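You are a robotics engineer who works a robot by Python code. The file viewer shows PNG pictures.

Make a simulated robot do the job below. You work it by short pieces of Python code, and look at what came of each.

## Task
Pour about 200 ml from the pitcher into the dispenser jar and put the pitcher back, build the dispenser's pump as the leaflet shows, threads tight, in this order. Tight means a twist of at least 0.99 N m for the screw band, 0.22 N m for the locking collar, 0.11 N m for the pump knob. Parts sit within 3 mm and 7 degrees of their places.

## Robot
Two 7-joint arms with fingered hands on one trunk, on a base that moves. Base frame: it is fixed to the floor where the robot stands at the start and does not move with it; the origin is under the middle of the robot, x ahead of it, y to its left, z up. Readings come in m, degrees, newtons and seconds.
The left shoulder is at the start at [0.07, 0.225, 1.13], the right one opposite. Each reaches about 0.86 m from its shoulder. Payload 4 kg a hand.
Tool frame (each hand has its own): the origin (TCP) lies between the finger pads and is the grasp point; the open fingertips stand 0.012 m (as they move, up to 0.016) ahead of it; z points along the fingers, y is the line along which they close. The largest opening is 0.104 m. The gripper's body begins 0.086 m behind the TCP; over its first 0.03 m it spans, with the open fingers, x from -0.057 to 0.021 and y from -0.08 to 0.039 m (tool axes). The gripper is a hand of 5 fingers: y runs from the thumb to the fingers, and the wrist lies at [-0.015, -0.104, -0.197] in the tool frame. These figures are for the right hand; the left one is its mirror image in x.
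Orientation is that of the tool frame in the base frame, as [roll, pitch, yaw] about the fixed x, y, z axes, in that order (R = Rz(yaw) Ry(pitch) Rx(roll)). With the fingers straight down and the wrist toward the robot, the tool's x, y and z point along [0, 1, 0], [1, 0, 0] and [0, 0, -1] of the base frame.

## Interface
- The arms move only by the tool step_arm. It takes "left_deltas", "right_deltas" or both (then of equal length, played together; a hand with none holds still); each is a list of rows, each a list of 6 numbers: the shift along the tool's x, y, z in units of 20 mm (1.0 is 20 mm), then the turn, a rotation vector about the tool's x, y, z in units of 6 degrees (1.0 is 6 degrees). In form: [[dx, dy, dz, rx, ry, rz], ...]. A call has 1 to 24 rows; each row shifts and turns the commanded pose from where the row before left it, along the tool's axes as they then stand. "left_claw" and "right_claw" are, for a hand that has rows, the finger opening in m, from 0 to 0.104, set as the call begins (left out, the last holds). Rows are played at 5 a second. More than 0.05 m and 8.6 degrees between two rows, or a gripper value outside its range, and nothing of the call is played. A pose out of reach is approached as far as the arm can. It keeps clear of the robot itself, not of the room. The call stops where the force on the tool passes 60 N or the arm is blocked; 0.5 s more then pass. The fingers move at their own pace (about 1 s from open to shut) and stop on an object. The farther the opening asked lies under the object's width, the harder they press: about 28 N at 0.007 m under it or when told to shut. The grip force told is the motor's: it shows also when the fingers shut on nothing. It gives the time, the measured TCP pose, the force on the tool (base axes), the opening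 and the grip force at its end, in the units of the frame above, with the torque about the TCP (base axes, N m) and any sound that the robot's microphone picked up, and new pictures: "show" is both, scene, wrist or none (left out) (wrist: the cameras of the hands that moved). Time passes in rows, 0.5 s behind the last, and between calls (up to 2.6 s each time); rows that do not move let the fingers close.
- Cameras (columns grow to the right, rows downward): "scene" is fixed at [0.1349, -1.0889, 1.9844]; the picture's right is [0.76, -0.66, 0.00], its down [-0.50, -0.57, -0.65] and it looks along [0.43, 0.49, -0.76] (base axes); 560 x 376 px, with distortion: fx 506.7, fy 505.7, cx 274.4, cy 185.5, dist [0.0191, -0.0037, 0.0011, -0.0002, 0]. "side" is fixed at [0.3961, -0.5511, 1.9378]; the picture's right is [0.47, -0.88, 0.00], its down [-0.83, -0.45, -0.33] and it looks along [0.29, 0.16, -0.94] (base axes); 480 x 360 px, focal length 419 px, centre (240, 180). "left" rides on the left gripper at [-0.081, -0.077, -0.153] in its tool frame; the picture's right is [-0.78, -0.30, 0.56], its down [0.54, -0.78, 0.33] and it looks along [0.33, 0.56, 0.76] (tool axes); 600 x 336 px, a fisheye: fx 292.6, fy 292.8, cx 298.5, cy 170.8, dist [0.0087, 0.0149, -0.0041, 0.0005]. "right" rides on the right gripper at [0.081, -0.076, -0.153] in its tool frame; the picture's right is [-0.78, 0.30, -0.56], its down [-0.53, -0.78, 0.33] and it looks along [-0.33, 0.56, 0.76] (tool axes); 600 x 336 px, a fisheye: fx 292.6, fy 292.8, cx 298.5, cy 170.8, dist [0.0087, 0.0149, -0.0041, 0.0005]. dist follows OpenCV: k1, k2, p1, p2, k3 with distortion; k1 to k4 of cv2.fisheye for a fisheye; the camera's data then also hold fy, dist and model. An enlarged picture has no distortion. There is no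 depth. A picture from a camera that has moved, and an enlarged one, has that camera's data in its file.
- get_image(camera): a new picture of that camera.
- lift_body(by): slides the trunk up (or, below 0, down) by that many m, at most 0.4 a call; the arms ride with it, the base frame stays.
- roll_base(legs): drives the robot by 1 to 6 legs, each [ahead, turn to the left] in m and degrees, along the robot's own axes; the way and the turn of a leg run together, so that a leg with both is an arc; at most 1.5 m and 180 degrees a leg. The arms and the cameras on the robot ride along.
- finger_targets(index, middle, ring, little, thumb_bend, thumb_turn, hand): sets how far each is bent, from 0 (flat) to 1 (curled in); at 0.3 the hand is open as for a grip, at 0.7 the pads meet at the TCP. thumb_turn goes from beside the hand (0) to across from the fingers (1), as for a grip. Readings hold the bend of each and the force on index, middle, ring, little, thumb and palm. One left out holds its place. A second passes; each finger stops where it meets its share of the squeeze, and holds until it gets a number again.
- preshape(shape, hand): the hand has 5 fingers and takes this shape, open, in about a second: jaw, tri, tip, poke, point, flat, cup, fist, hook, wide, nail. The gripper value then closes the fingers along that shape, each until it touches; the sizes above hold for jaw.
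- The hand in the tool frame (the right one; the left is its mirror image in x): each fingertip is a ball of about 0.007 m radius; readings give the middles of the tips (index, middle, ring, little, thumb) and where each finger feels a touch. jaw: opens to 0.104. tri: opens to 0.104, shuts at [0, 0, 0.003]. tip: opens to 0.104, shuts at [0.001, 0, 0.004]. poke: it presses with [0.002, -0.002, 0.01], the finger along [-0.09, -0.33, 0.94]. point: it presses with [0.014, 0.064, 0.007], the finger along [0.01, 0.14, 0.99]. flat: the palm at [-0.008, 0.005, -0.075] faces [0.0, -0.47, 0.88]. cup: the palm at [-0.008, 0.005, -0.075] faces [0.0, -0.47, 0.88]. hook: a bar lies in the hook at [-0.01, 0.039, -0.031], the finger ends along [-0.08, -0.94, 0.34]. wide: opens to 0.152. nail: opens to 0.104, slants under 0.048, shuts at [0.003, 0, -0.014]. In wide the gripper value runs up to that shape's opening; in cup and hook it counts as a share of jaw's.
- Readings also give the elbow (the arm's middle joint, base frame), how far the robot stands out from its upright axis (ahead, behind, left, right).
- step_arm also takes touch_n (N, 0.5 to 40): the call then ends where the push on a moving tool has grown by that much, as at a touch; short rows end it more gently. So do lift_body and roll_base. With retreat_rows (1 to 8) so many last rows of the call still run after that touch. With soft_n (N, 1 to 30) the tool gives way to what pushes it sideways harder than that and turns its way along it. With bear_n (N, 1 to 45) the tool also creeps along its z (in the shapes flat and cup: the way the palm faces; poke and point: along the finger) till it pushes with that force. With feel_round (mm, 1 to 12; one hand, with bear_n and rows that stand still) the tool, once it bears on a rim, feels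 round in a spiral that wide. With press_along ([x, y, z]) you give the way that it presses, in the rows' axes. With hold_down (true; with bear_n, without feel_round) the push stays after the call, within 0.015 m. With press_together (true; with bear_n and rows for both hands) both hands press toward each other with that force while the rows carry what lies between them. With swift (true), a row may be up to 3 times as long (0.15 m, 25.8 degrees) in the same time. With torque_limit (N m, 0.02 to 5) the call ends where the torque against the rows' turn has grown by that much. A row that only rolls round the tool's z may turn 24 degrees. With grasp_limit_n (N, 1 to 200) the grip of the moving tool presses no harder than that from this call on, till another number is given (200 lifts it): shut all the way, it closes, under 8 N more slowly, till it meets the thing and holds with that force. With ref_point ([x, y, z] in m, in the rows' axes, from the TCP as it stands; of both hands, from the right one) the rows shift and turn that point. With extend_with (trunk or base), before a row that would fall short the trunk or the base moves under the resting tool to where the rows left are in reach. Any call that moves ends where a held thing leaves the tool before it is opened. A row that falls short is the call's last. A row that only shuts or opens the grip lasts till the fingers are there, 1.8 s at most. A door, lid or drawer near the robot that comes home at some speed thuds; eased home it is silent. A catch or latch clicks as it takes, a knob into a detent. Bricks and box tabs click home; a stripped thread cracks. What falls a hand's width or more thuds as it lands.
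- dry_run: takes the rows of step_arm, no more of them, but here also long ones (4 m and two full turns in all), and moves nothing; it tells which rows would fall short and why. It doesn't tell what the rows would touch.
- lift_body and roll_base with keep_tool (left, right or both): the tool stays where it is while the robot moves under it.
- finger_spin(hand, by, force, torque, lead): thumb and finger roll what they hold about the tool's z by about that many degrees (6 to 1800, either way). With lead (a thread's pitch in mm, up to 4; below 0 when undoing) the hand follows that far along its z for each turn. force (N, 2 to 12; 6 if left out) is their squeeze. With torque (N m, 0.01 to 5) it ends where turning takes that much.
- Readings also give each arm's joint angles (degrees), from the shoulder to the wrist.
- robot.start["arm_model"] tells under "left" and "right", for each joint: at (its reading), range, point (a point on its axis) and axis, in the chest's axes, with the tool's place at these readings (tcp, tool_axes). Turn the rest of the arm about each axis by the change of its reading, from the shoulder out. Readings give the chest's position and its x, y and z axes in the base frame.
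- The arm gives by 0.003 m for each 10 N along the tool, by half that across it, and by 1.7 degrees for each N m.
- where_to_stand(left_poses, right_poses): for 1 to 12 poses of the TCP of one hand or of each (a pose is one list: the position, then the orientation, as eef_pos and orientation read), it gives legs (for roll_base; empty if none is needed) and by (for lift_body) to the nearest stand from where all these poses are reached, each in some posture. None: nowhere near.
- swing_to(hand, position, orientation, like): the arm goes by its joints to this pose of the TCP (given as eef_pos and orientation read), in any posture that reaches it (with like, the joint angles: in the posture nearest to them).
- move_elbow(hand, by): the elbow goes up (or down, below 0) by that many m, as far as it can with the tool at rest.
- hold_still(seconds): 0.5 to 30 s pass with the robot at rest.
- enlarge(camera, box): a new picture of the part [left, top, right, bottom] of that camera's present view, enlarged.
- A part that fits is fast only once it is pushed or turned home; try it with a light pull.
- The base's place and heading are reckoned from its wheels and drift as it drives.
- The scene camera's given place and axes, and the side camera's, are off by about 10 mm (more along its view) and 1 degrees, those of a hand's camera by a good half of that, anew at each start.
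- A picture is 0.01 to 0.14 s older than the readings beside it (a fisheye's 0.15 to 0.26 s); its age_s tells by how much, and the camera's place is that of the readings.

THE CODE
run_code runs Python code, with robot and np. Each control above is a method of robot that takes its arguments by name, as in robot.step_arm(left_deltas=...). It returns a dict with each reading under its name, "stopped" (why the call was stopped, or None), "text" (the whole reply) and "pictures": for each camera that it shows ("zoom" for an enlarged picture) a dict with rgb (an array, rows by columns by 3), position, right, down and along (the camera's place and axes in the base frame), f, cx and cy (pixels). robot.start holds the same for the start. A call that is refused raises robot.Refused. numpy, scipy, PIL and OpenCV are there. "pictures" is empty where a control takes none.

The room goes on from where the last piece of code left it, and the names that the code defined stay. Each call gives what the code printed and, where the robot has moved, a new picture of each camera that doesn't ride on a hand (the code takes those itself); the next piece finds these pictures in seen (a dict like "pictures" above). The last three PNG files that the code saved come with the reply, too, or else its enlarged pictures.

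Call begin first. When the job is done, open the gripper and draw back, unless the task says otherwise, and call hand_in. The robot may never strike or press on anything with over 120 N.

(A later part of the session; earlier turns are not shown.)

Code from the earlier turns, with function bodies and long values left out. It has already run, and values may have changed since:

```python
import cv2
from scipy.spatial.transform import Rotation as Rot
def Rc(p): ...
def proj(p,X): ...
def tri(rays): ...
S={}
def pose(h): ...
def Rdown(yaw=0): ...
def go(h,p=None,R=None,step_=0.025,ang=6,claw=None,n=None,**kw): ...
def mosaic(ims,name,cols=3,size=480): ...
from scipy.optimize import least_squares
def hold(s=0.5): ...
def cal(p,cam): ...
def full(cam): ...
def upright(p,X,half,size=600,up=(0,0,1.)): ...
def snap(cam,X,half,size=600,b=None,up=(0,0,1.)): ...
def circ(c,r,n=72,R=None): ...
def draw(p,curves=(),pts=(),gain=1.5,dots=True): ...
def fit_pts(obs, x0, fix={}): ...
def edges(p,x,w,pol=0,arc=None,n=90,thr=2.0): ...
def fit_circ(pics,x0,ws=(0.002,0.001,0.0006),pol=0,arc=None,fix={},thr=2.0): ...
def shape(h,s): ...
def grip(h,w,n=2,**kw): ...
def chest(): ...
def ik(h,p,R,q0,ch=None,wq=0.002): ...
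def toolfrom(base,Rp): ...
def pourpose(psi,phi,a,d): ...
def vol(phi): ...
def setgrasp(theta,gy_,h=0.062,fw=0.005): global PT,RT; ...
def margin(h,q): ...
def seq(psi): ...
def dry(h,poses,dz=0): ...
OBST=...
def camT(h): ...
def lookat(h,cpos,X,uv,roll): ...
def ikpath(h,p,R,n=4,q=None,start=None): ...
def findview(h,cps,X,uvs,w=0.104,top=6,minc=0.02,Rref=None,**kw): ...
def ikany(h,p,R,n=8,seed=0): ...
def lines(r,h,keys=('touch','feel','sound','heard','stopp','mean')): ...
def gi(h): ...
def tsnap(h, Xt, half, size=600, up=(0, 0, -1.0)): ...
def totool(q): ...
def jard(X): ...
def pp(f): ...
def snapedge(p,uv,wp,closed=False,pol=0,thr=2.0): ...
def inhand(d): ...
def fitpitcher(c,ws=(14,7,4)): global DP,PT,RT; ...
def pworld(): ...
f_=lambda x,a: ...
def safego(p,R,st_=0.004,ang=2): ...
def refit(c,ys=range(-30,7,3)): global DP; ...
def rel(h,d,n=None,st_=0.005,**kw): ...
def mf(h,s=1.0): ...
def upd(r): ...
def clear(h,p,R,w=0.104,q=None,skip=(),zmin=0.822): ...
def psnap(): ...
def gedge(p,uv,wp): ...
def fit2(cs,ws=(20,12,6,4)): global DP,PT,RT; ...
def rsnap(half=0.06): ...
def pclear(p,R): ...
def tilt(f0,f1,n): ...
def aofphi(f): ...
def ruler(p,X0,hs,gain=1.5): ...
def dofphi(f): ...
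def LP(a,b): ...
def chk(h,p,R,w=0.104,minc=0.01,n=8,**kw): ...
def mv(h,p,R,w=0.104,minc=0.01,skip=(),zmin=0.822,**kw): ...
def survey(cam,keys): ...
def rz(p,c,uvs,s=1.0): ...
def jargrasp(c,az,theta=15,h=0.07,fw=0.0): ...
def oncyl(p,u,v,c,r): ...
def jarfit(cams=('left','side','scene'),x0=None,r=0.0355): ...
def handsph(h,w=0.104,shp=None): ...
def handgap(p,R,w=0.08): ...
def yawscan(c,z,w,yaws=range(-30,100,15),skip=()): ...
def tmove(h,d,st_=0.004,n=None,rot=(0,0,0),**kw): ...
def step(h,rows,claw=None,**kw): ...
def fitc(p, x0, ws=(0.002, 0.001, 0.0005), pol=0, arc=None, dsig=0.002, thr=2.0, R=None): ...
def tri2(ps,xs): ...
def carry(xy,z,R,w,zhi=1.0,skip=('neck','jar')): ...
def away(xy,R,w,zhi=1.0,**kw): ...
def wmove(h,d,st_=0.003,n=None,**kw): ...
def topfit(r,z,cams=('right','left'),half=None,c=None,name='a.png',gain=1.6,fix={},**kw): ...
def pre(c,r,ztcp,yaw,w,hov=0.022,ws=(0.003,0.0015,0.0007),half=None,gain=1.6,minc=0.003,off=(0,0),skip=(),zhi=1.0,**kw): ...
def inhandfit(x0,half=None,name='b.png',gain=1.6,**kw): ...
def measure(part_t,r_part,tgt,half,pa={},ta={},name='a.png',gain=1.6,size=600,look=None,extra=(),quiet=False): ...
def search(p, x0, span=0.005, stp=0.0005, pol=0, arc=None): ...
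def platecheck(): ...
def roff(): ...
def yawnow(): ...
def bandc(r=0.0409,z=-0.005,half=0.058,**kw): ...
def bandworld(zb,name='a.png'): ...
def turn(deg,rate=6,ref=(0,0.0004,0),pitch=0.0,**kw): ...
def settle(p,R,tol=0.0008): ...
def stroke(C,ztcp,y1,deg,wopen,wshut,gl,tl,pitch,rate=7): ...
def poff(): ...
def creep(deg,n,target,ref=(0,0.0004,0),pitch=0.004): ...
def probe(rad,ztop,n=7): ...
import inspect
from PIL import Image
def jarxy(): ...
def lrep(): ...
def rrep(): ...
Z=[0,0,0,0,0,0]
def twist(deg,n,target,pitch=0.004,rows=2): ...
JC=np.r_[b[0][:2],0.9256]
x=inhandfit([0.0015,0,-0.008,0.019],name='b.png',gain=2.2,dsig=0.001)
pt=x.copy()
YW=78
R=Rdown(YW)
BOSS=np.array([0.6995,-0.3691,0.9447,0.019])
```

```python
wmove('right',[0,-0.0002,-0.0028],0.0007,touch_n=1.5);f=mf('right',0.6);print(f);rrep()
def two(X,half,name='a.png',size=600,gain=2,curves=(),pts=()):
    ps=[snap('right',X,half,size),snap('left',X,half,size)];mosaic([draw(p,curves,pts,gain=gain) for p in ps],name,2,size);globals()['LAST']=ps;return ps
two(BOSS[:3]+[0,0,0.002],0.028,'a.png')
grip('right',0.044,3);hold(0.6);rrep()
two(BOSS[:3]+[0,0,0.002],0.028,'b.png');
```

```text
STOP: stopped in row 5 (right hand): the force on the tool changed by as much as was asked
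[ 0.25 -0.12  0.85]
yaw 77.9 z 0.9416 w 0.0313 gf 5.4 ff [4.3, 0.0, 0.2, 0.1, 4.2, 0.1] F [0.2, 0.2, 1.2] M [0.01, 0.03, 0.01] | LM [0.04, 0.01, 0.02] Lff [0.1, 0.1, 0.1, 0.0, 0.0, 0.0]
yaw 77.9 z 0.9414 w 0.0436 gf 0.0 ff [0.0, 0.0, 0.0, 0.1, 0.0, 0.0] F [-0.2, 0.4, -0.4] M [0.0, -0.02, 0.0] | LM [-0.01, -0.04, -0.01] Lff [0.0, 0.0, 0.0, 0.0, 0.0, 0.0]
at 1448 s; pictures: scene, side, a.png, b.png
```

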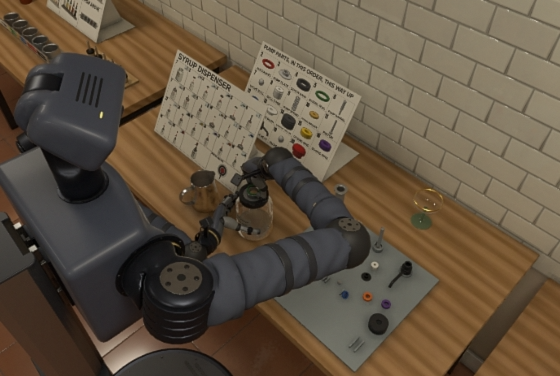

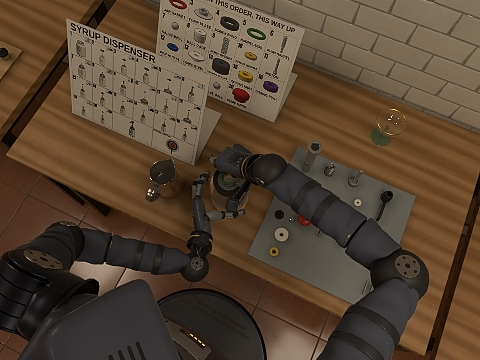

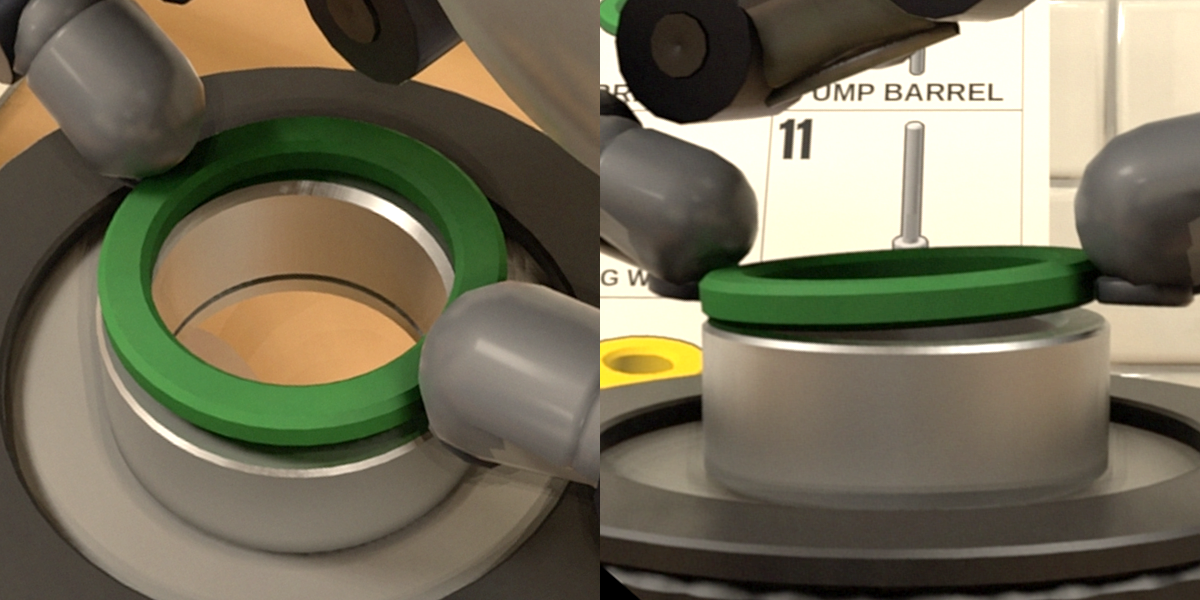

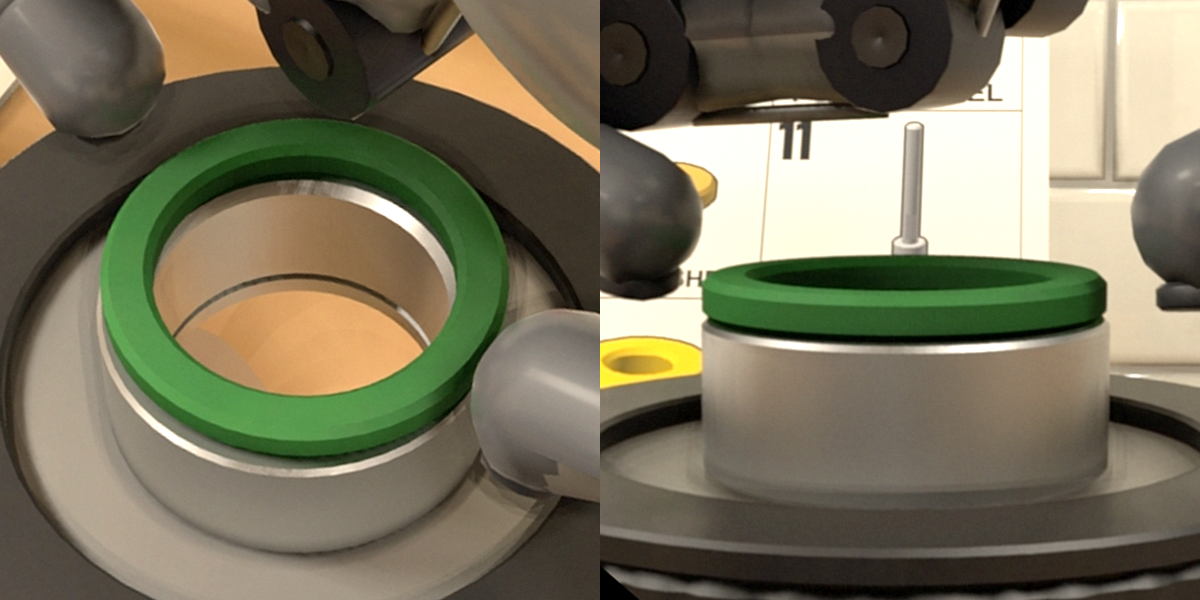

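```python
wmove('right',[0,0,0.03],0.005,touch_n=2);grip('right',0.06,2)
ims=[]
for yaw in (78,10):
    go('right',np.r_[BOSS[:2],0.975],Rdown(yaw),0.01,6);hold(0.9);print(handgap(*pose('right'),0.06))
    q=snap('right',BOSS[:3],0.028,700)
    a=fitc(q,np.r_[BOSS[:2],0.9485,0.019],ws=(0.0015,0.0006),dsig=0.0003,arc=(70,180));b=fitc(q,BOSS,ws=(0.001,0.0005),dsig=0.0003,arc=(0,70))
    print(yaw,a,b);ims.append(draw(q,[circ(a[0][:3],0.019),circ(b[0][:3],0.019)],gain=2))
mosaic(ims,'a.png',2,700)
```

```text
0.096
78 (array([ 0.7014, -0.3692,  0.9495,  0.019 ]), 0.02, 68) (array([ 0.7004, -0.3687,  0.9453,  0.019 ]), 0.12, 34)
0.083
10 (array([ 0.7011, -0.3684,  0.9491,  0.019 ]), 0.02, 69) (array([ 0.6999, -0.3691,  0.9449,  0.019 ]), 0.07, 24)
at 1456 s; pictures: scene, side, a.png
```

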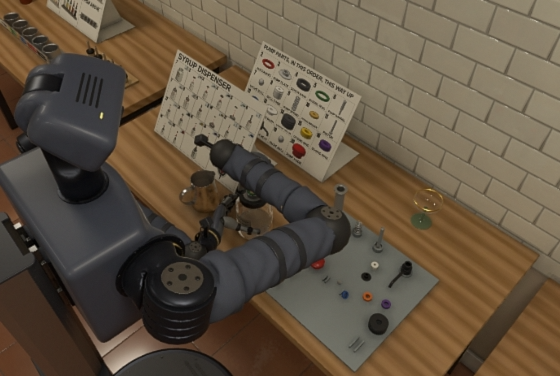

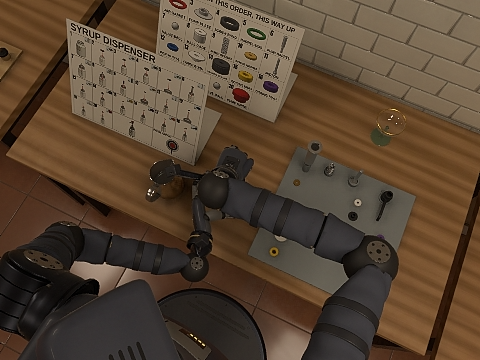

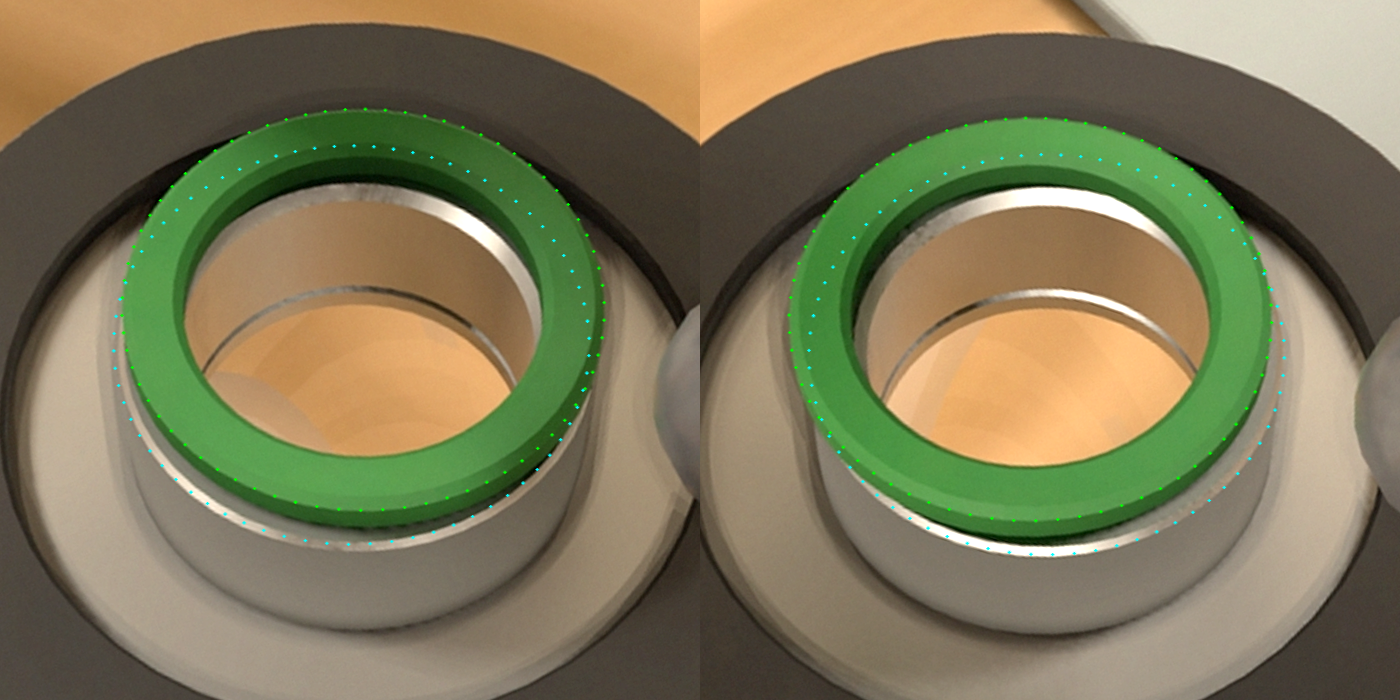

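```python
BOSS=np.array([0.7001,-0.3690,0.9450,0.019]);OBST['neck']=(JC[0],JC[1],0.042,0.95)
go('right',np.r_[BOSS[:2],1.0],Rdown(60),0.01,6);shape('right','tri');grip('right',0.06,2)
bar=np.array([0.8805,-0.5215,0.951])
for y in (30,45,60,75):
    R=Rdown(y);print(y,dry('right',[(np.r_[bar[:2],1.0],R),(np.r_[bar[:2],0.943],R),(np.r_[bar[:2],1.13],R),(np.r_[BOSS[:2],1.13],R),(np.r_[BOSS[:2],0.96],R)])[:400])
    for P in (np.r_[bar[:2],0.943],np.r_[bar[:2],1.13],np.r_[BOSS[:2],1.13],np.r_[BOSS[:2],1.05]):
        q,e=ikpath('right',P,R,4);print('   ',P,q.round(0),round(e,1))
print([(j['range']) for j in robot.start['arm_model']['right']['joints']] if 'joints' in robot.start['arm_model']['right'] else robot.start['arm_model']['right'])
```

```text
30 every row is in reach
right fingertips at the last pose, as now bent (base frame): [[0.728, -0.343, 0.957], [0.738, -0.358, 0.956], [0.707, -0.395, 1.015], [0.712, -0.405, 1.022], [0.668, -0.388, 0.958]]
    [ 0.8805 -0.5215  0.943 ] [ 76.  23. -93.  73.  62. -45.  31.] 0.0
    [ 0.8805 -0.5215  1.13  ] [ 93.  25. -86.  79.  75. -62.  27.] 0.0
    [ 0.7001 -0.369   1.13  ] [ 93.  11. -85. 105.  61. -78.  66.] 0.0
    [ 0.7001 -0.369   1.05  ] [ 84.  11. -90. 105.  50. -75.  68.] 0.0
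45 every row is in reach
right fingertips at the last pose, as now bent (base frame): [[0.721, -0.337, 0.957], [0.734, -0.349, 0.957], [0.714, -0.392, 1.016], [0.721, -0.401, 1.022], [0.674, -0.396, 0.958]]
    [ 0.8805 -0.5215  0.943 ] [ 75.  23. -91.  68.  79. -42.   2.] 0.0
    [ 0.8805 -0.5215  1.13  ] [ 91.  25. -83.  74.  86. -60.   4.] 0.0
    [ 0.7001 -0.369   1.13  ] [ 93.  14. -86. 104.  67. -69.  49.] 0.0
    [ 0.7001 -0.369   1.05  ] [ 85.  14. -90. 104.  57. -64.  51.] 0.0
60 every row is in reach
right fingertips at the last pose, as now bent (base frame): [[0.712, -0.333, 0.957], [0.728, -0.341, 0.957], [0.719, -0.388, 1.015], [0.728, -0.395, 1.022], [0.682, -0.402, 0.958]]
    [ 0.8805 -0.5215  0.943 ] [ 73.  21. -84.  60.  93. -47. -28.] 0.0
    [ 0.8805 -0.5215  1.13  ] [ 89.  23. -79.  66.  96. -64. -19.] 0.0
    [ 0.7001 -0.369   1.13  ] [ 93.  16. -85. 101.  77. -62.  28.] 0.0
    [ 0.7001 -0.369   1.05  ] [ 85.  16. -91. 101.  68. -56.  30.] 0.0
75 every row is in reach
right fingertips at the last pose, as now bent (base frame): [[0.702, -0.331, 0.957], [0.719, -0.335, 0.957], [0.723, -0.383, 1.015], [0.733, -0.387, 1.022], [0.691, -0.406, 0.957]]
    [ 0.8805 -0.5215  0.943 ] [ 72.  16. -79.  49. 102. -58. -53.] 0.0
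    [ 0.8805 -0.5215  1.13  ] [ 87.  19. -75.  56. 103. -72. -41.] 0.0
    [ 0.7001 -0.369   1.13  ] [ 91.  16. -83.  96.  88. -60.   6.] 0.0
    [ 0.7001 -0.369   1.05  ] [ 84.  17. -89.  96.  81. -53.   6.] 0.0
{'at': [25.54, 111.31, 15.57, 94.37, 111.07, -91.51, 9.71], 'range': [[-66.0, 170.0], [-23.0, 147.0], [-147.0, 147.0], [2.0, 144.0], [-164.0, 164.0], [-115.0, 115.0], [-172.0, 172.0]], 'point': [[0.0698, -0.1548, 0.0001], [0.0698, -0.2248, 0.0001], [0.0543, -0.317, 0.0326], [0.0333, -0.5302, 0.1212], [0.1078, -0.5319, 0.1897], [0.2704, -0.4964, 0.3191], [0.3035, -0.4964, 0.2752]], 'axis': [[0.0, -1.0, 0.0002], [-0.9022, -0.0001, -0.4313], [-0.1568, -0.9315, 0.3281], [-0.6292, 0.3503, 0.6938], [0.771, 0.1685, 0.6142], [0.1345, -0.9857, 0.1015], [0.6019, -0.0001, -0.7985]], 'slides': [False, False, False, False, False, False, False], 'tcp': [0.3748, -0.4815, 0.1219], 'tool_axes': [[0.0001, 1.0, -0.0001], [1.0, -0.0001, 0.0001], [0.0001, -0.0001, -1.0]]}
at 1460 s; pictures: scene, side
```

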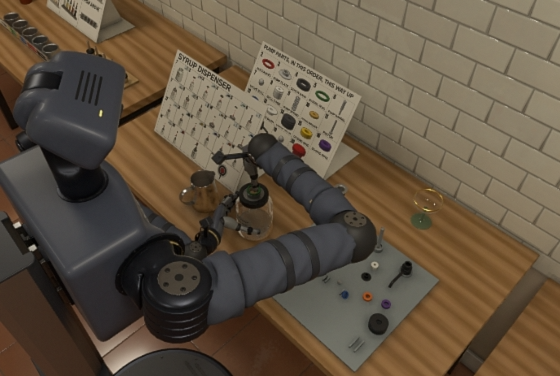

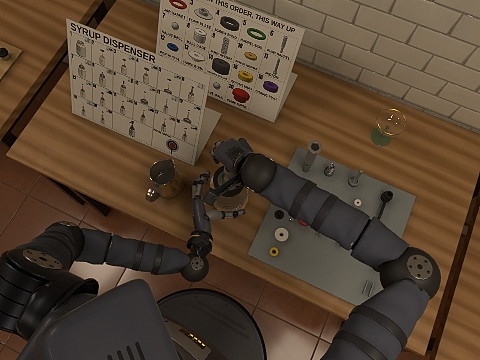

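```python
d=pre(bar,0.019,0.9425,55,0.06,hov=0.028,off=(0,0.001),gain=1.8,skip=('barrel',),zhi=1.01,half=0.04);print(d)
c=snap('left',bar-[0,0,0.075],0.1,700);Image.fromarray(draw(c,[circ(bar,0.019)],gain=1.8)).save('b.png')
```

```text
every row is in reach (0.101, 'spring')
seen [ 0.8805 -0.5221  0.9504] 0.15 70 in tool [ 0.     -0.0002  0.0202]
[ 0.     -0.0002  0.0281]
at 1466 s; pictures: scene, side, a.png, b.png
```

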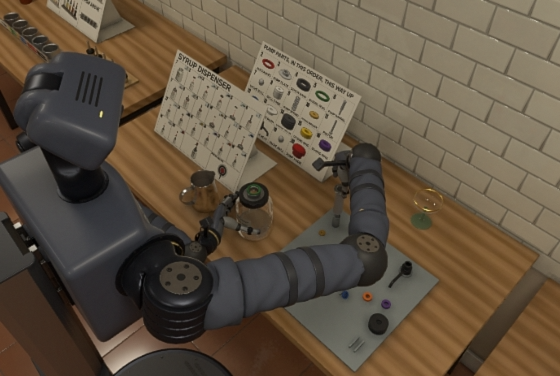

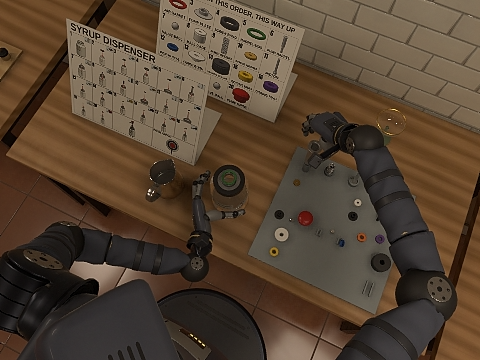

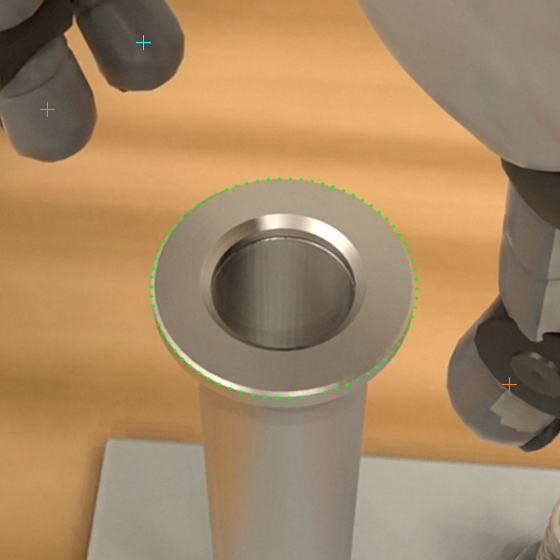

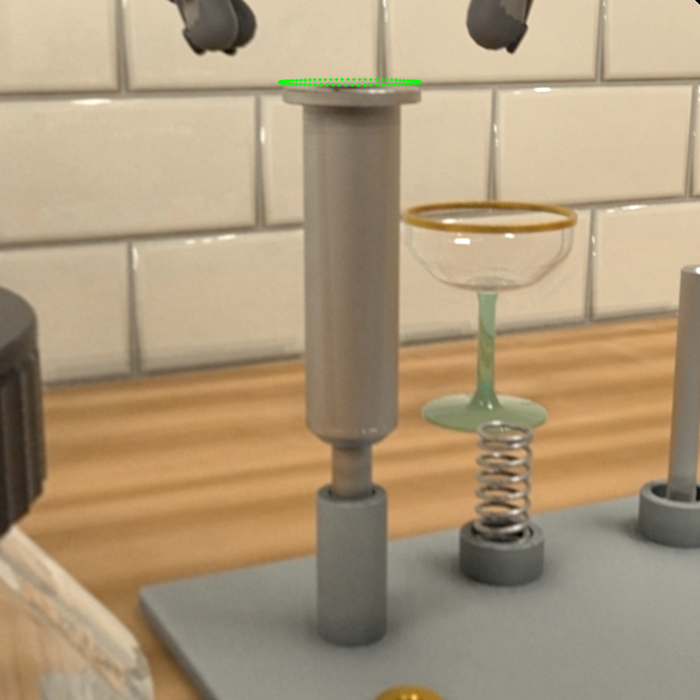

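```python
tmove('right',d+[0,-0.0005,0.002],0.006,touch_n=3);hold(0.5)
grip('right',0.0,6,grasp_limit_n=8);hold(0.6);rrep();print(S.get('right_touch'),S['right_fingertips'],S['right_mean force'])
x=inhandfit([0,0,-0.0095,0.019],name='a.png',gain=2,dsig=0.001,half=0.04)
c=snap('left',bar-[0,0,0.02],0.05,600);Image.fromarray(draw(c,[],gain=1.8)).save('b.png')
```

```text
yaw 55.1 z 0.9402 w 0.0207 gf 8.1 ff [5.3, 3.8, 0.1, 0.1, 8.4, 0.1] F [0.2, 1.0, 0.3] M [0.11, -0.04, -0.03] | LM [-0.01, 0.01, 0.01] Lff [0.0, 0.0, 0.1, 0.0, 0.0, 0.0]
[[0.0074, 0.0108, 0.0012], [-0.0057, 0.0124, 0.0036], None, None, [0.0004, -0.0186, -0.005]] [[0.0095, 0.0142, 0.0045], [-0.0092, 0.0161, 0.004], [-0.0245, -0.0049, -0.0665], [-0.0372, -0.0067, -0.0714], [0.0001, -0.0203, 0.0034]] [0.4, 0.78, -0.21]
in hand [-0.0009 -0.001  -0.0087  0.019 ] 0.07 72
at 1473 s; pictures: scene, side, a.png, b.png
```

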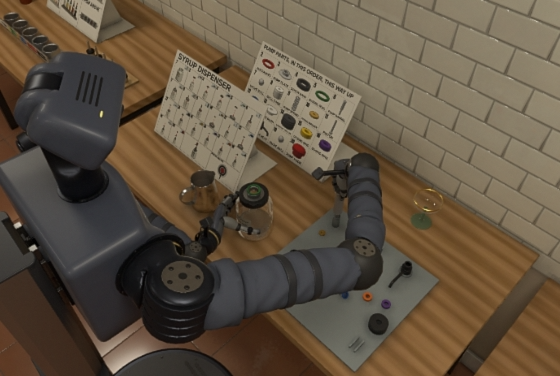

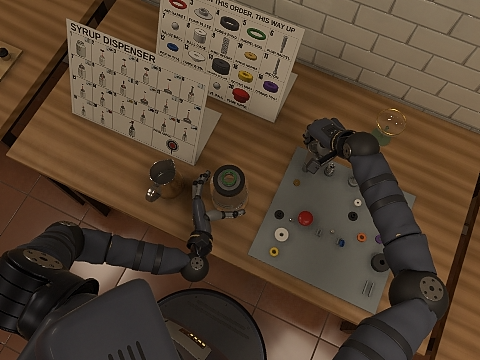

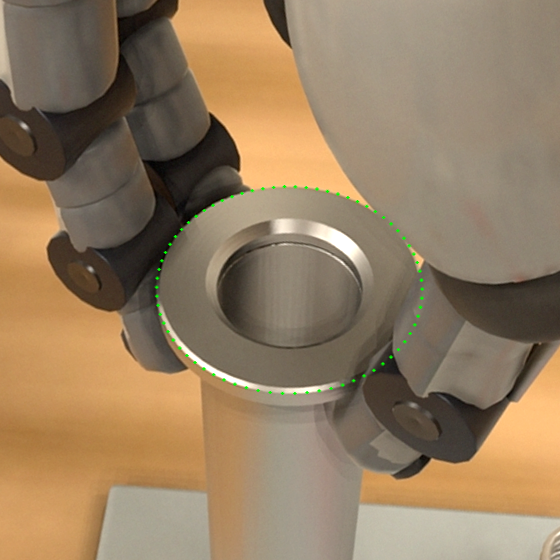

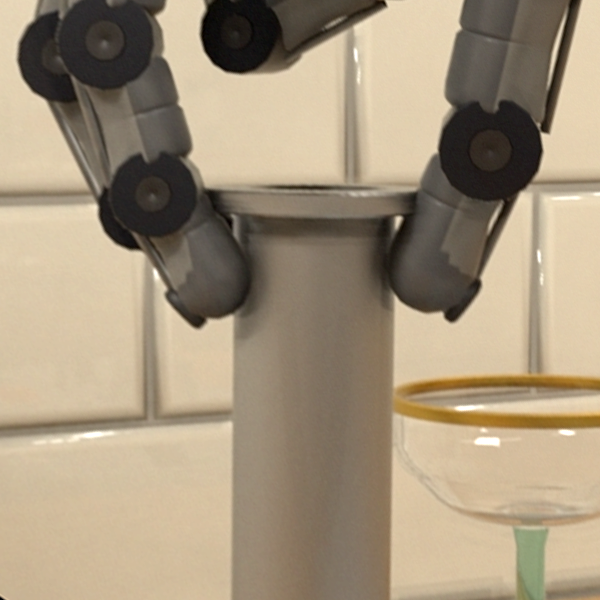

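```python
grip('right',0.056,3);hold(0.5);p,R=pose('right');wmove('right',[0,0,0.9508-p[2]],0.004)
x=inhandfit([0,0,0.001,0.019],name=None,dsig=0.0005,half=0.04);print(S['right_eef_pos'])
tmove('right',[x[0],x[1]+0.0008,0],n=1);hold(0.5)
grip('right',0.0,6,grasp_limit_n=9);hold(0.6);rrep();print(S.get('right_touch'),S['right_fingertips'],S['right_mean force'])
x=inhandfit([0,0,0.001,0.019],name='a.png',gain=2,dsig=0.001,half=0.04)
c=snap('left',bar-[0,0,0.02],0.05,600);Image.fromarray(draw(c,[],gain=1.8)).save('b.png')
```

```text
in hand [-0.0001  0.0002  0.0013  0.019 ] 0.05 94
[0.8812, -0.5225, 0.9502]
yaw 55.1 z 0.9497 w 0.0306 gf 6.6 ff [2.7, 3.6, 0.0, 0.0, 5.9, 0.0] F [0.0, -0.7, 0.2] M [0.02, -0.01, -0.04] | LM [0.01, -0.01, -0.03] Lff [0.0, 0.1, 0.0, 0.0, 0.0, 0.1]
[[0.0057, 0.0149, 0.0028], [-0.006, 0.0154, 0.0027], None, None, [-0.0002, -0.0206, 0.0031]] [[0.009, 0.0195, 0.0037], [-0.0085, 0.0199, 0.0038], [-0.025, -0.0052, -0.0654], [-0.0369, -0.0051, -0.0704], [0.0011, -0.0274, 0.0026]] [0.16, 0.06, -0.01]
in hand [-0.0013 -0.0014  0.0027  0.019 ] 0.11 82
at 1483 s; pictures: scene, side, a.png, b.png
```

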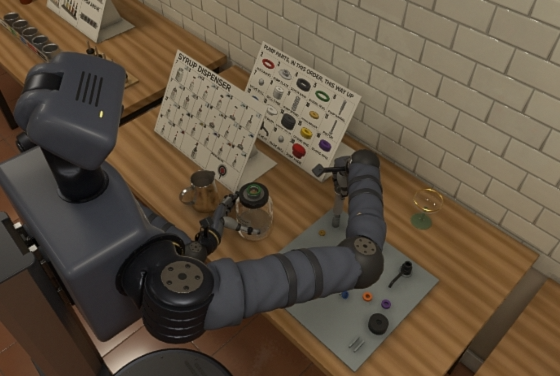

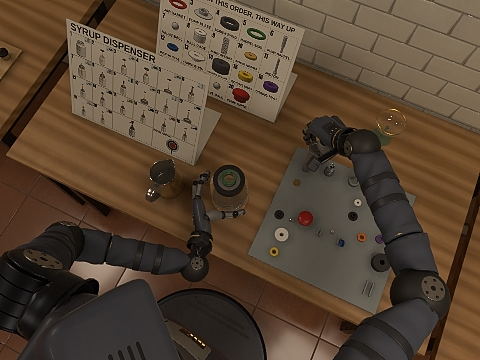

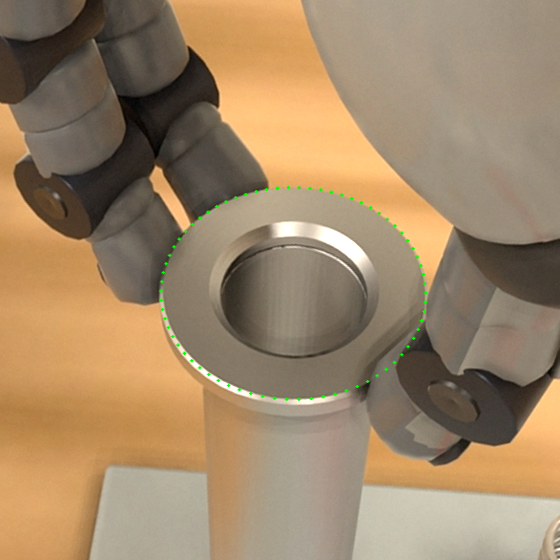

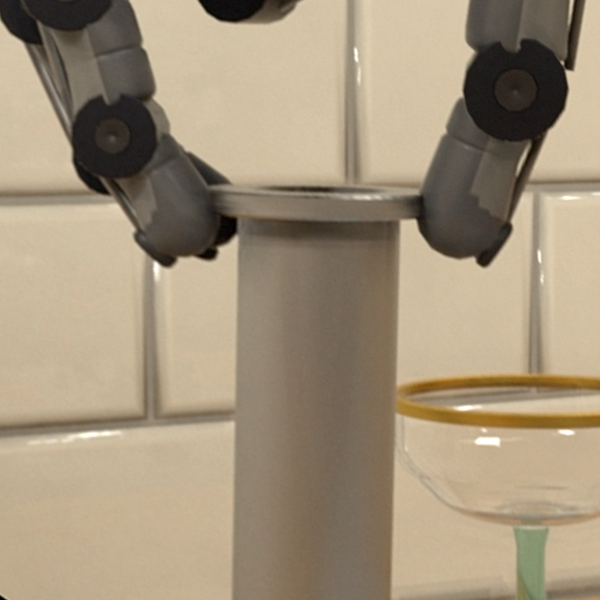

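```python
wmove('right',[0,0,0.012],0.003,touch_n=4);print(mf('right',0.8));rrep();print(S.get('right_touch'))
r=wmove('right',[0,0,0.05],0.004,touch_n=4);print(mf('right',0.8));rrep();print(S.get('right_touch'))
p,R=pose('right')
ax=np.array([p+[0,0,-z] for z in np.arange(0,0.165,0.01)])
ps=[snap('right',p-[0,0,0.07],0.08,700),snap('left',p-[0,0,0.08],0.1,700)];mosaic([draw(q,[ax],gain=1.8) for q in ps],'a.png',2,700)
```

```text
[ 0.11 -0.3  -1.47]
yaw 55.1 z 0.9626 w 0.0287 gf 8.7 ff [3.8, 4.9, 0.1, 0.0, 8.7, 0.0] F [-0.5, 0.6, -1.1] M [0.03, 0.0, 0.0] | LM [0.0, 0.01, -0.04] Lff [0.0, 0.0, 0.0, 0.0, 0.0, 0.1]
[[0.0073, 0.0156, 0.0026], [-0.0067, 0.015, 0.0034], None, None, [0.0005, -0.0212, 0.0031]]
[-0.1   0.   -1.21]
yaw 55.1 z 1.0113 w 0.0264 gf 8.8 ff [4.2, 5.7, 0.1, 0.0, 7.5, 0.0] F [0.3, -0.3, -1.3] M [-0.01, 0.01, -0.01] | LM [0.03, 0.04, -0.01] Lff [0.0, 0.0, 0.1, 0.0, 0.0, 0.0]
[[0.0079, 0.0149, 0.0], [-0.0061, 0.0132, 0.0037], None, None, [0.0011, -0.0196, 0.0025]]
at 1488 s; pictures: scene, side, a.png
```

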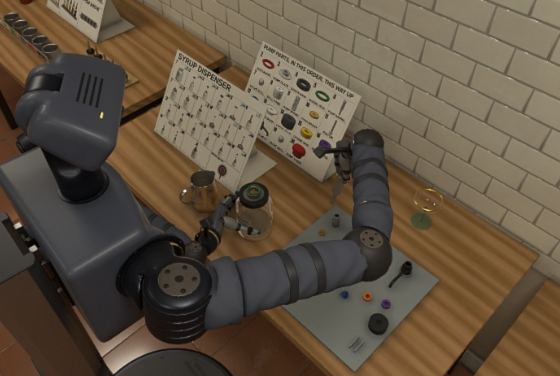

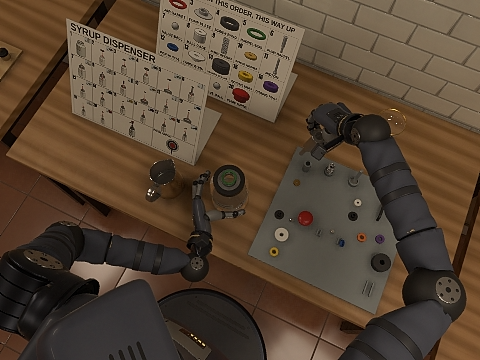

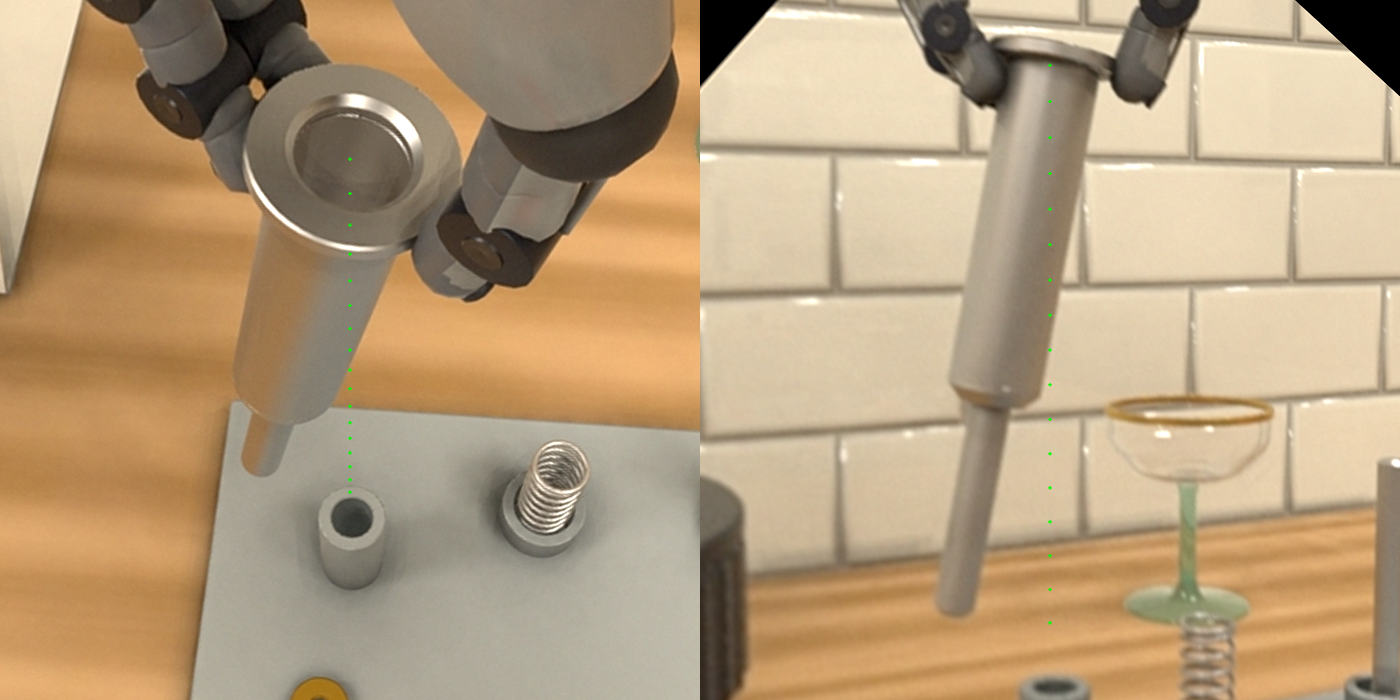

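```python
hold(0.5);rrep();print(S.get('right_touch'),S['right_fingertips'])
p,R=pose('right');ax=np.array([p+[0,0,-z] for z in np.arange(0,0.165,0.01)])
ps=[snap('left',p-[0,0,0.005],0.04,600),snap('right',p-[0,0,0.07],0.08,600),snap('left',p-[0,0,0.08],0.1,600)];mosaic([draw(q,[ax],gain=1.8) for q in ps],'a.png',3,600);LAST=ps
```

```text
yaw 55.1 z 1.0113 w 0.0264 gf 8.7 ff [4.2, 5.6, 0.1, 0.0, 7.5, 0.1] F [-0.3, -0.4, -1.0] M [0.0, 0.02, -0.02] | LM [-0.01, 0.02, 0.05] Lff [0.1, 0.0, 0.0, 0.0, 0.0, 0.0]
[[0.0076, 0.014, -0.0002], [-0.0066, 0.014, 0.0029], None, None, [-0.0003, -0.0189, 0.0018]] [[0.0094, 0.0176, 0.0028], [-0.0081, 0.0174, 0.0032], [-0.025, -0.0052, -0.0654], [-0.0369, -0.0051, -0.0704], [0.0001, -0.0241, 0.0035]]
at 1489 s; pictures: scene, side, a.png
```

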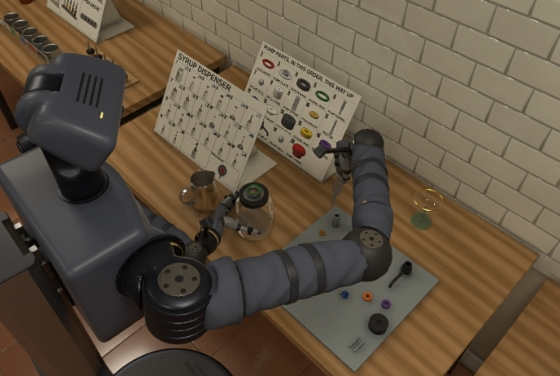

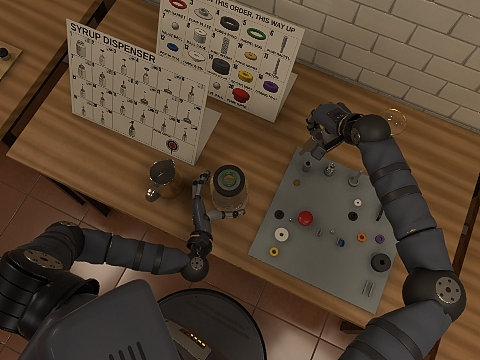

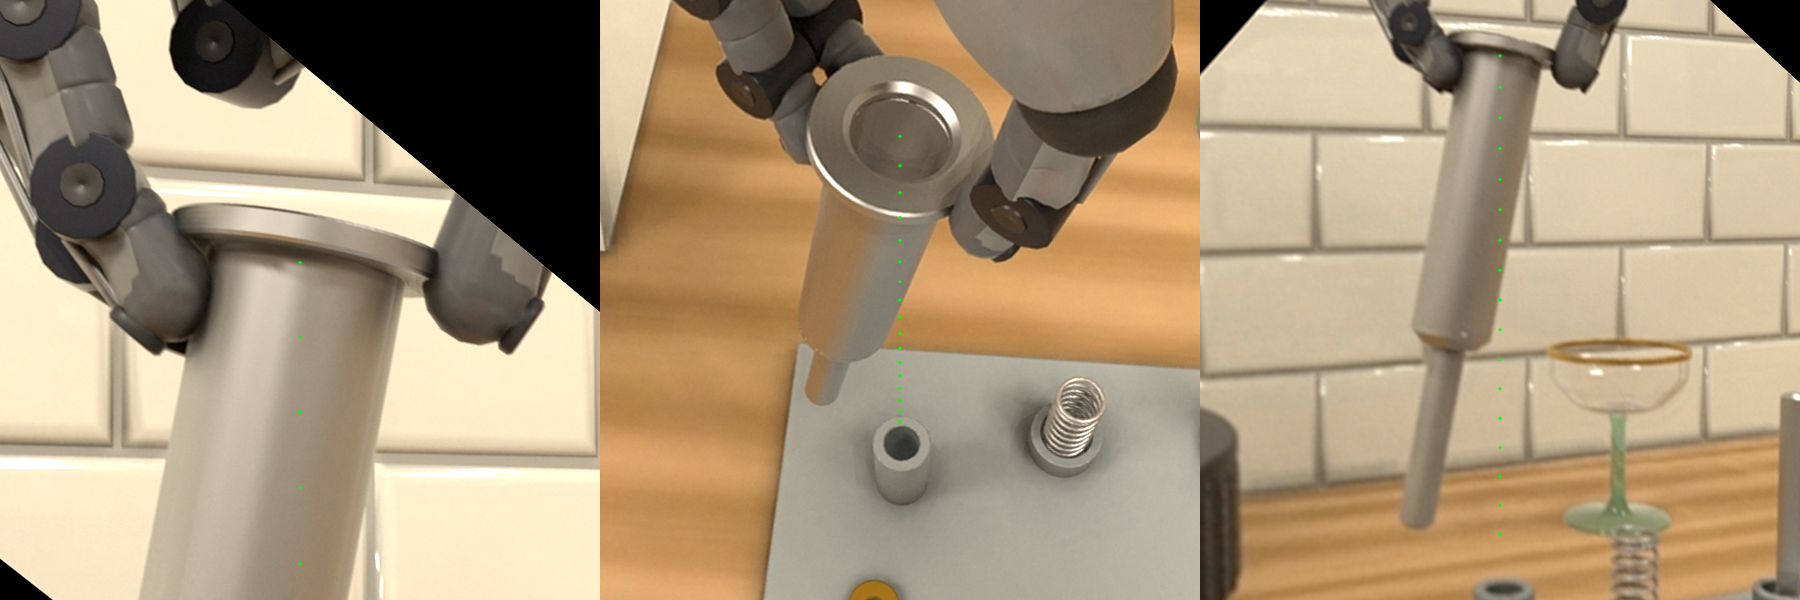

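```python
from scipy.ndimage import map_coordinates
def sil(q,A,B,r,ts):
    a=(B-A)/np.linalg.norm(B-A);out=[]
    for t in ts:
        C=A+(B-A)*t;v=q['position']-C;v-=a*(v@a);D=np.linalg.norm(v);v/=D;u=np.cross(a,v);k=r/D
        out.append([(C+r*(k*v+s*np.sqrt(1-k*k)*u),s*np.sqrt(1-k*k)*u+k*v) for s in(1,-1)])
    return out
def fitcyl(ps,A,B,segs,ws=(0.003,0.0012,0.0006),prior=0.02):
    # segs: (t0,t1,r); ends move only across the axis
    A=np.array(A,float);B=np.array(B,float)
    for w in ws:
        obs=[]
        for k,q in enumerate(ps):
            im=cv2.GaussianBlur(np.sqrt(q['rgb'].astype(np.float32)+4)*12,(0,0),1.2)
            for (t0,t1,r) in (segs[q['cam']] if isinstance(segs,dict) else segs):
                ts=np.linspace(t0,t1,16)
                for t,pr in zip(ts,sil(q,A,B,r,ts)):
                    for X,n in pr:
                        ss=np.linspace(-w,w,41);uv=proj(q,X+ss[:,None]*n)
                        if uv.min()<3 or uv[:,0].max()>im.shape[1]-4 or uv[:,1].max()>im.shape[0]-4: continue
                        pf=np.stack([map_coordinates(im[...,c],[uv[:,1],uv[:,0]],order=1) for c in range(3)],1);g=np.linalg.norm(np.gradient(pf,axis=0),axis=1);j=g[1:-1].argmax()+1
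                        if g[j]/(2*w/40*1e3)<4: continue
                        Y=X+ss[j]*n;dd=Y-q['position'];obs.append((q['position'],dd/np.linalg.norm(dd),r,k))
        O=np.array([o[0] for o in obs]);D=np.array([o[1] for o in obs]);rr=np.array([o[2] for o in obs]);a=(B-A)/np.linalg.norm(B-A);e1=np.cross(a,[1,0,0]);e1/=np.linalg.norm(e1);e2=np.cross(a,e1)
        def ab(x): return A+x[0]*e1+x[1]*e2,B+x[2]*e1+x[3]*e2
        def res(x):
            A_,B_=ab(x);n=np.cross(D,B_-A_);n/=np.linalg.norm(n,axis=1)[:,None];return np.r_[(np.abs(((A_-O)*n).sum(1))-rr-x[4])*1e3/0.15,x[:4]/prior,x[4]/0.0005]
        s=least_squares(res,np.zeros(5),x_scale=1e-3,loss='cauchy');A,B=ab(s.x)
    e=np.abs(s.fun[:-5])*0.15;return A,B,(round(float(np.median(e)),2),int((e<0.25).sum()),len(e),'dr %.2f'%(s.x[4]*1e3))
def cylc(q,A,B,segs): return [np.array([X for pr in sil(q,A,B,r,np.linspace(t0,t1,16)) for X,n in pr]) for t0,t1,r in (segs[q['cam']] if isinstance(segs,dict) else segs)]
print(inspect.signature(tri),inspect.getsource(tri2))
ps=LAST[1:]
def tripx(ps,uvs):
    M=np.zeros((3,3));b=np.zeros(3)
    for q,(u,v) in zip(ps,uvs):
        d=Rc(q)@[(u-q['cx'])/q['f'],(v-q['cy'])/q['f'],1];d/=np.linalg.norm(d);P=np.eye(3)-np.outer(d,d);M+=P;b+=P@q['position']
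    return np.linalg.solve(M,b)
A=tripx(ps,[(300,130),(303,40)]);B=tripx(ps,[(221,392),(217,524)]);print(A,B,np.linalg.norm(A-B))
SEG=[(0.12,0.58,0.013),(0.72,0.96,0.006)]
A,B,e=fitcyl(ps,A,B,SEG);print(A,B,e);p,R=ps[0]['tool'];At=R.T@(A-p);Bt=R.T@(B-p);print(At,Bt,np.degrees(np.arccos((Bt-At)[2]/np.linalg.norm(Bt-At))))
mosaic([draw(q,cylc(q,A,B,SEG),[A,B],gain=1.8) for q in ps],'a.png',2,600)
```

```text
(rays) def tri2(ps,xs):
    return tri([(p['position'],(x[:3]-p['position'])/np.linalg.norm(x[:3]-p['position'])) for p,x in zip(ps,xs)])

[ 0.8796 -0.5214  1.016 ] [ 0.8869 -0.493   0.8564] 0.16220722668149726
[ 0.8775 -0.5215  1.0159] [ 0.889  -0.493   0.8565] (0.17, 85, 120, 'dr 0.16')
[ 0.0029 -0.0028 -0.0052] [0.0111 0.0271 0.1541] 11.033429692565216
at 1489 s; pictures: a.png
```

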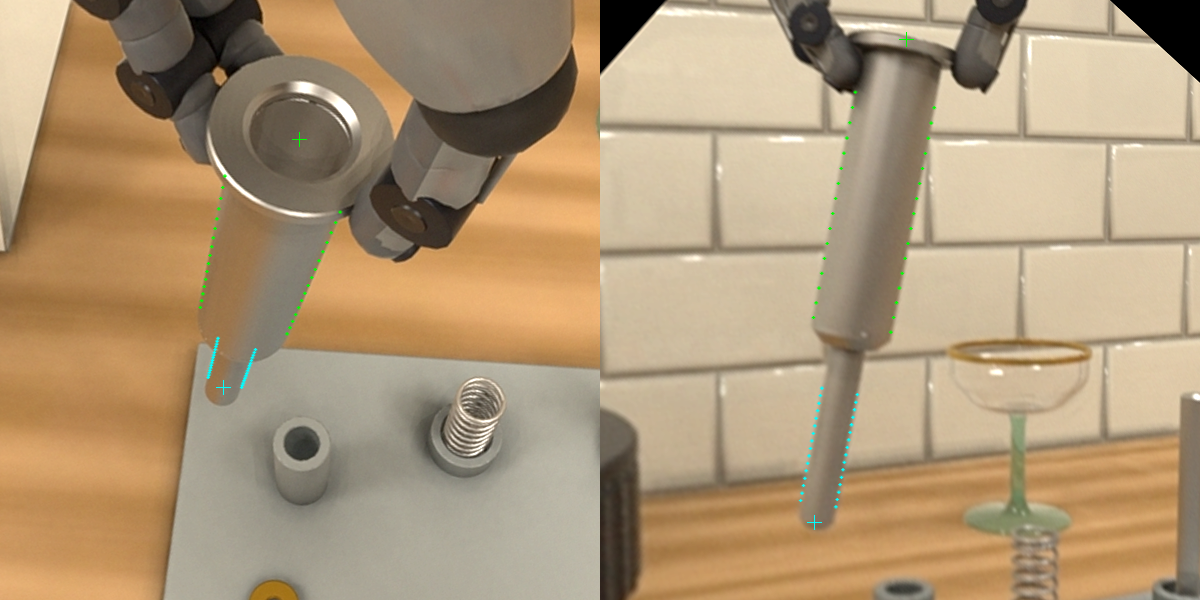

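```python
At=np.array([0.0015,-0.0019,-0.005]);Bt=np.array([0.0118,0.0263,0.154])
def Ralign(yaw,At,Bt):
    a=(Bt-At)/np.linalg.norm(Bt-At);v=np.cross(a,[0,0,1.]);return Rdown(yaw)@Rot.from_rotvec(v/np.linalg.norm(v)*np.arccos(a[2])).as_matrix()
R1=Ralign(55,At,Bt);R2=Ralign(20,At,Bt);p,R=pose('right');A=p+R@At
p1=np.r_[A[:2],1.135]-R1@At;p2=np.r_[BOSS[:2],0.975]-R2@Bt;print(p1,p2,R2@(Bt-At))
print(dry('right',[(p1,R1),(p2,R2),(p2-[0,0,0.08],R2),(p2-[0,0,0.165],R2)])[:200],handgap(p2-[0,0,0.165],R2,0.06),clear('right',p2-[0,0,0.165],R2,0.06,skip=('neck',)))
del OBST['barrel'];OBST['holder']=(0.8805,-0.5215,0.011,0.834)
go('right',p1,R1,0.008,1.5);rrep()
assert S['right_gripper_width']>0.02
go('right',p2,R2,0.009,2);hold(1);rrep();print(S.get('right_touch'))
p,R=pose('right');A=p+R@At;B=p+R@Bt
ps=[snap('right',B+[0,0,0.04],0.055,700),snap('left',B+[0,0,0.005],0.055,700)];mosaic([draw(q,cylc(q,A,B,SEG)+[circ(BOSS[:3],0.019)],[B],gain=1.8) for q in ps],'a.png',2,700)
```

```text
[ 0.8815 -0.5219  1.1299] [ 0.7017 -0.3704  1.1317] [-0.     -0.     -0.1618]
every row is in reach
right fingertips at the last pose, as now bent (base frame): [[0.714, -0.356, 0.96], [0.72, -0.372, 0.962], [0.715, -0.387, 1.033], [0.718, -0.398, 1.039], [0.679, -0.378, 0.968] 0.084 (0.049, 'jar')
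yaw 54.3 z 1.1299 w 0.0264 gf 8.8 ff [3.2, 4.8, 0.1, 0.1, 7.4, 0.0] F [-0.7, 0.4, -1.4] M [0.02, 0.02, -0.01] | LM [-0.01, 0.01, 0.01] Lff [0.0, 0.1, 0.0, 0.0, 0.0, 0.0]
yaw 20.0 z 1.1308 w 0.026 gf 9.2 ff [3.8, 5.7, 0.0, 0.1, 7.8, 0.0] F [-0.5, -0.4, -0.8] M [-0.02, -0.01, -0.02] | LM [0.0, 0.01, 0.02] Lff [0.2, 0.0, 0.1, 0.0, 0.0, 0.1]
[[0.0071, 0.0149, 0.0002], [-0.0056, 0.0141, 0.0039], None, None, [0.0001, -0.0181, 0.0025]]
at 1500 s; pictures: scene, side, a.png
```

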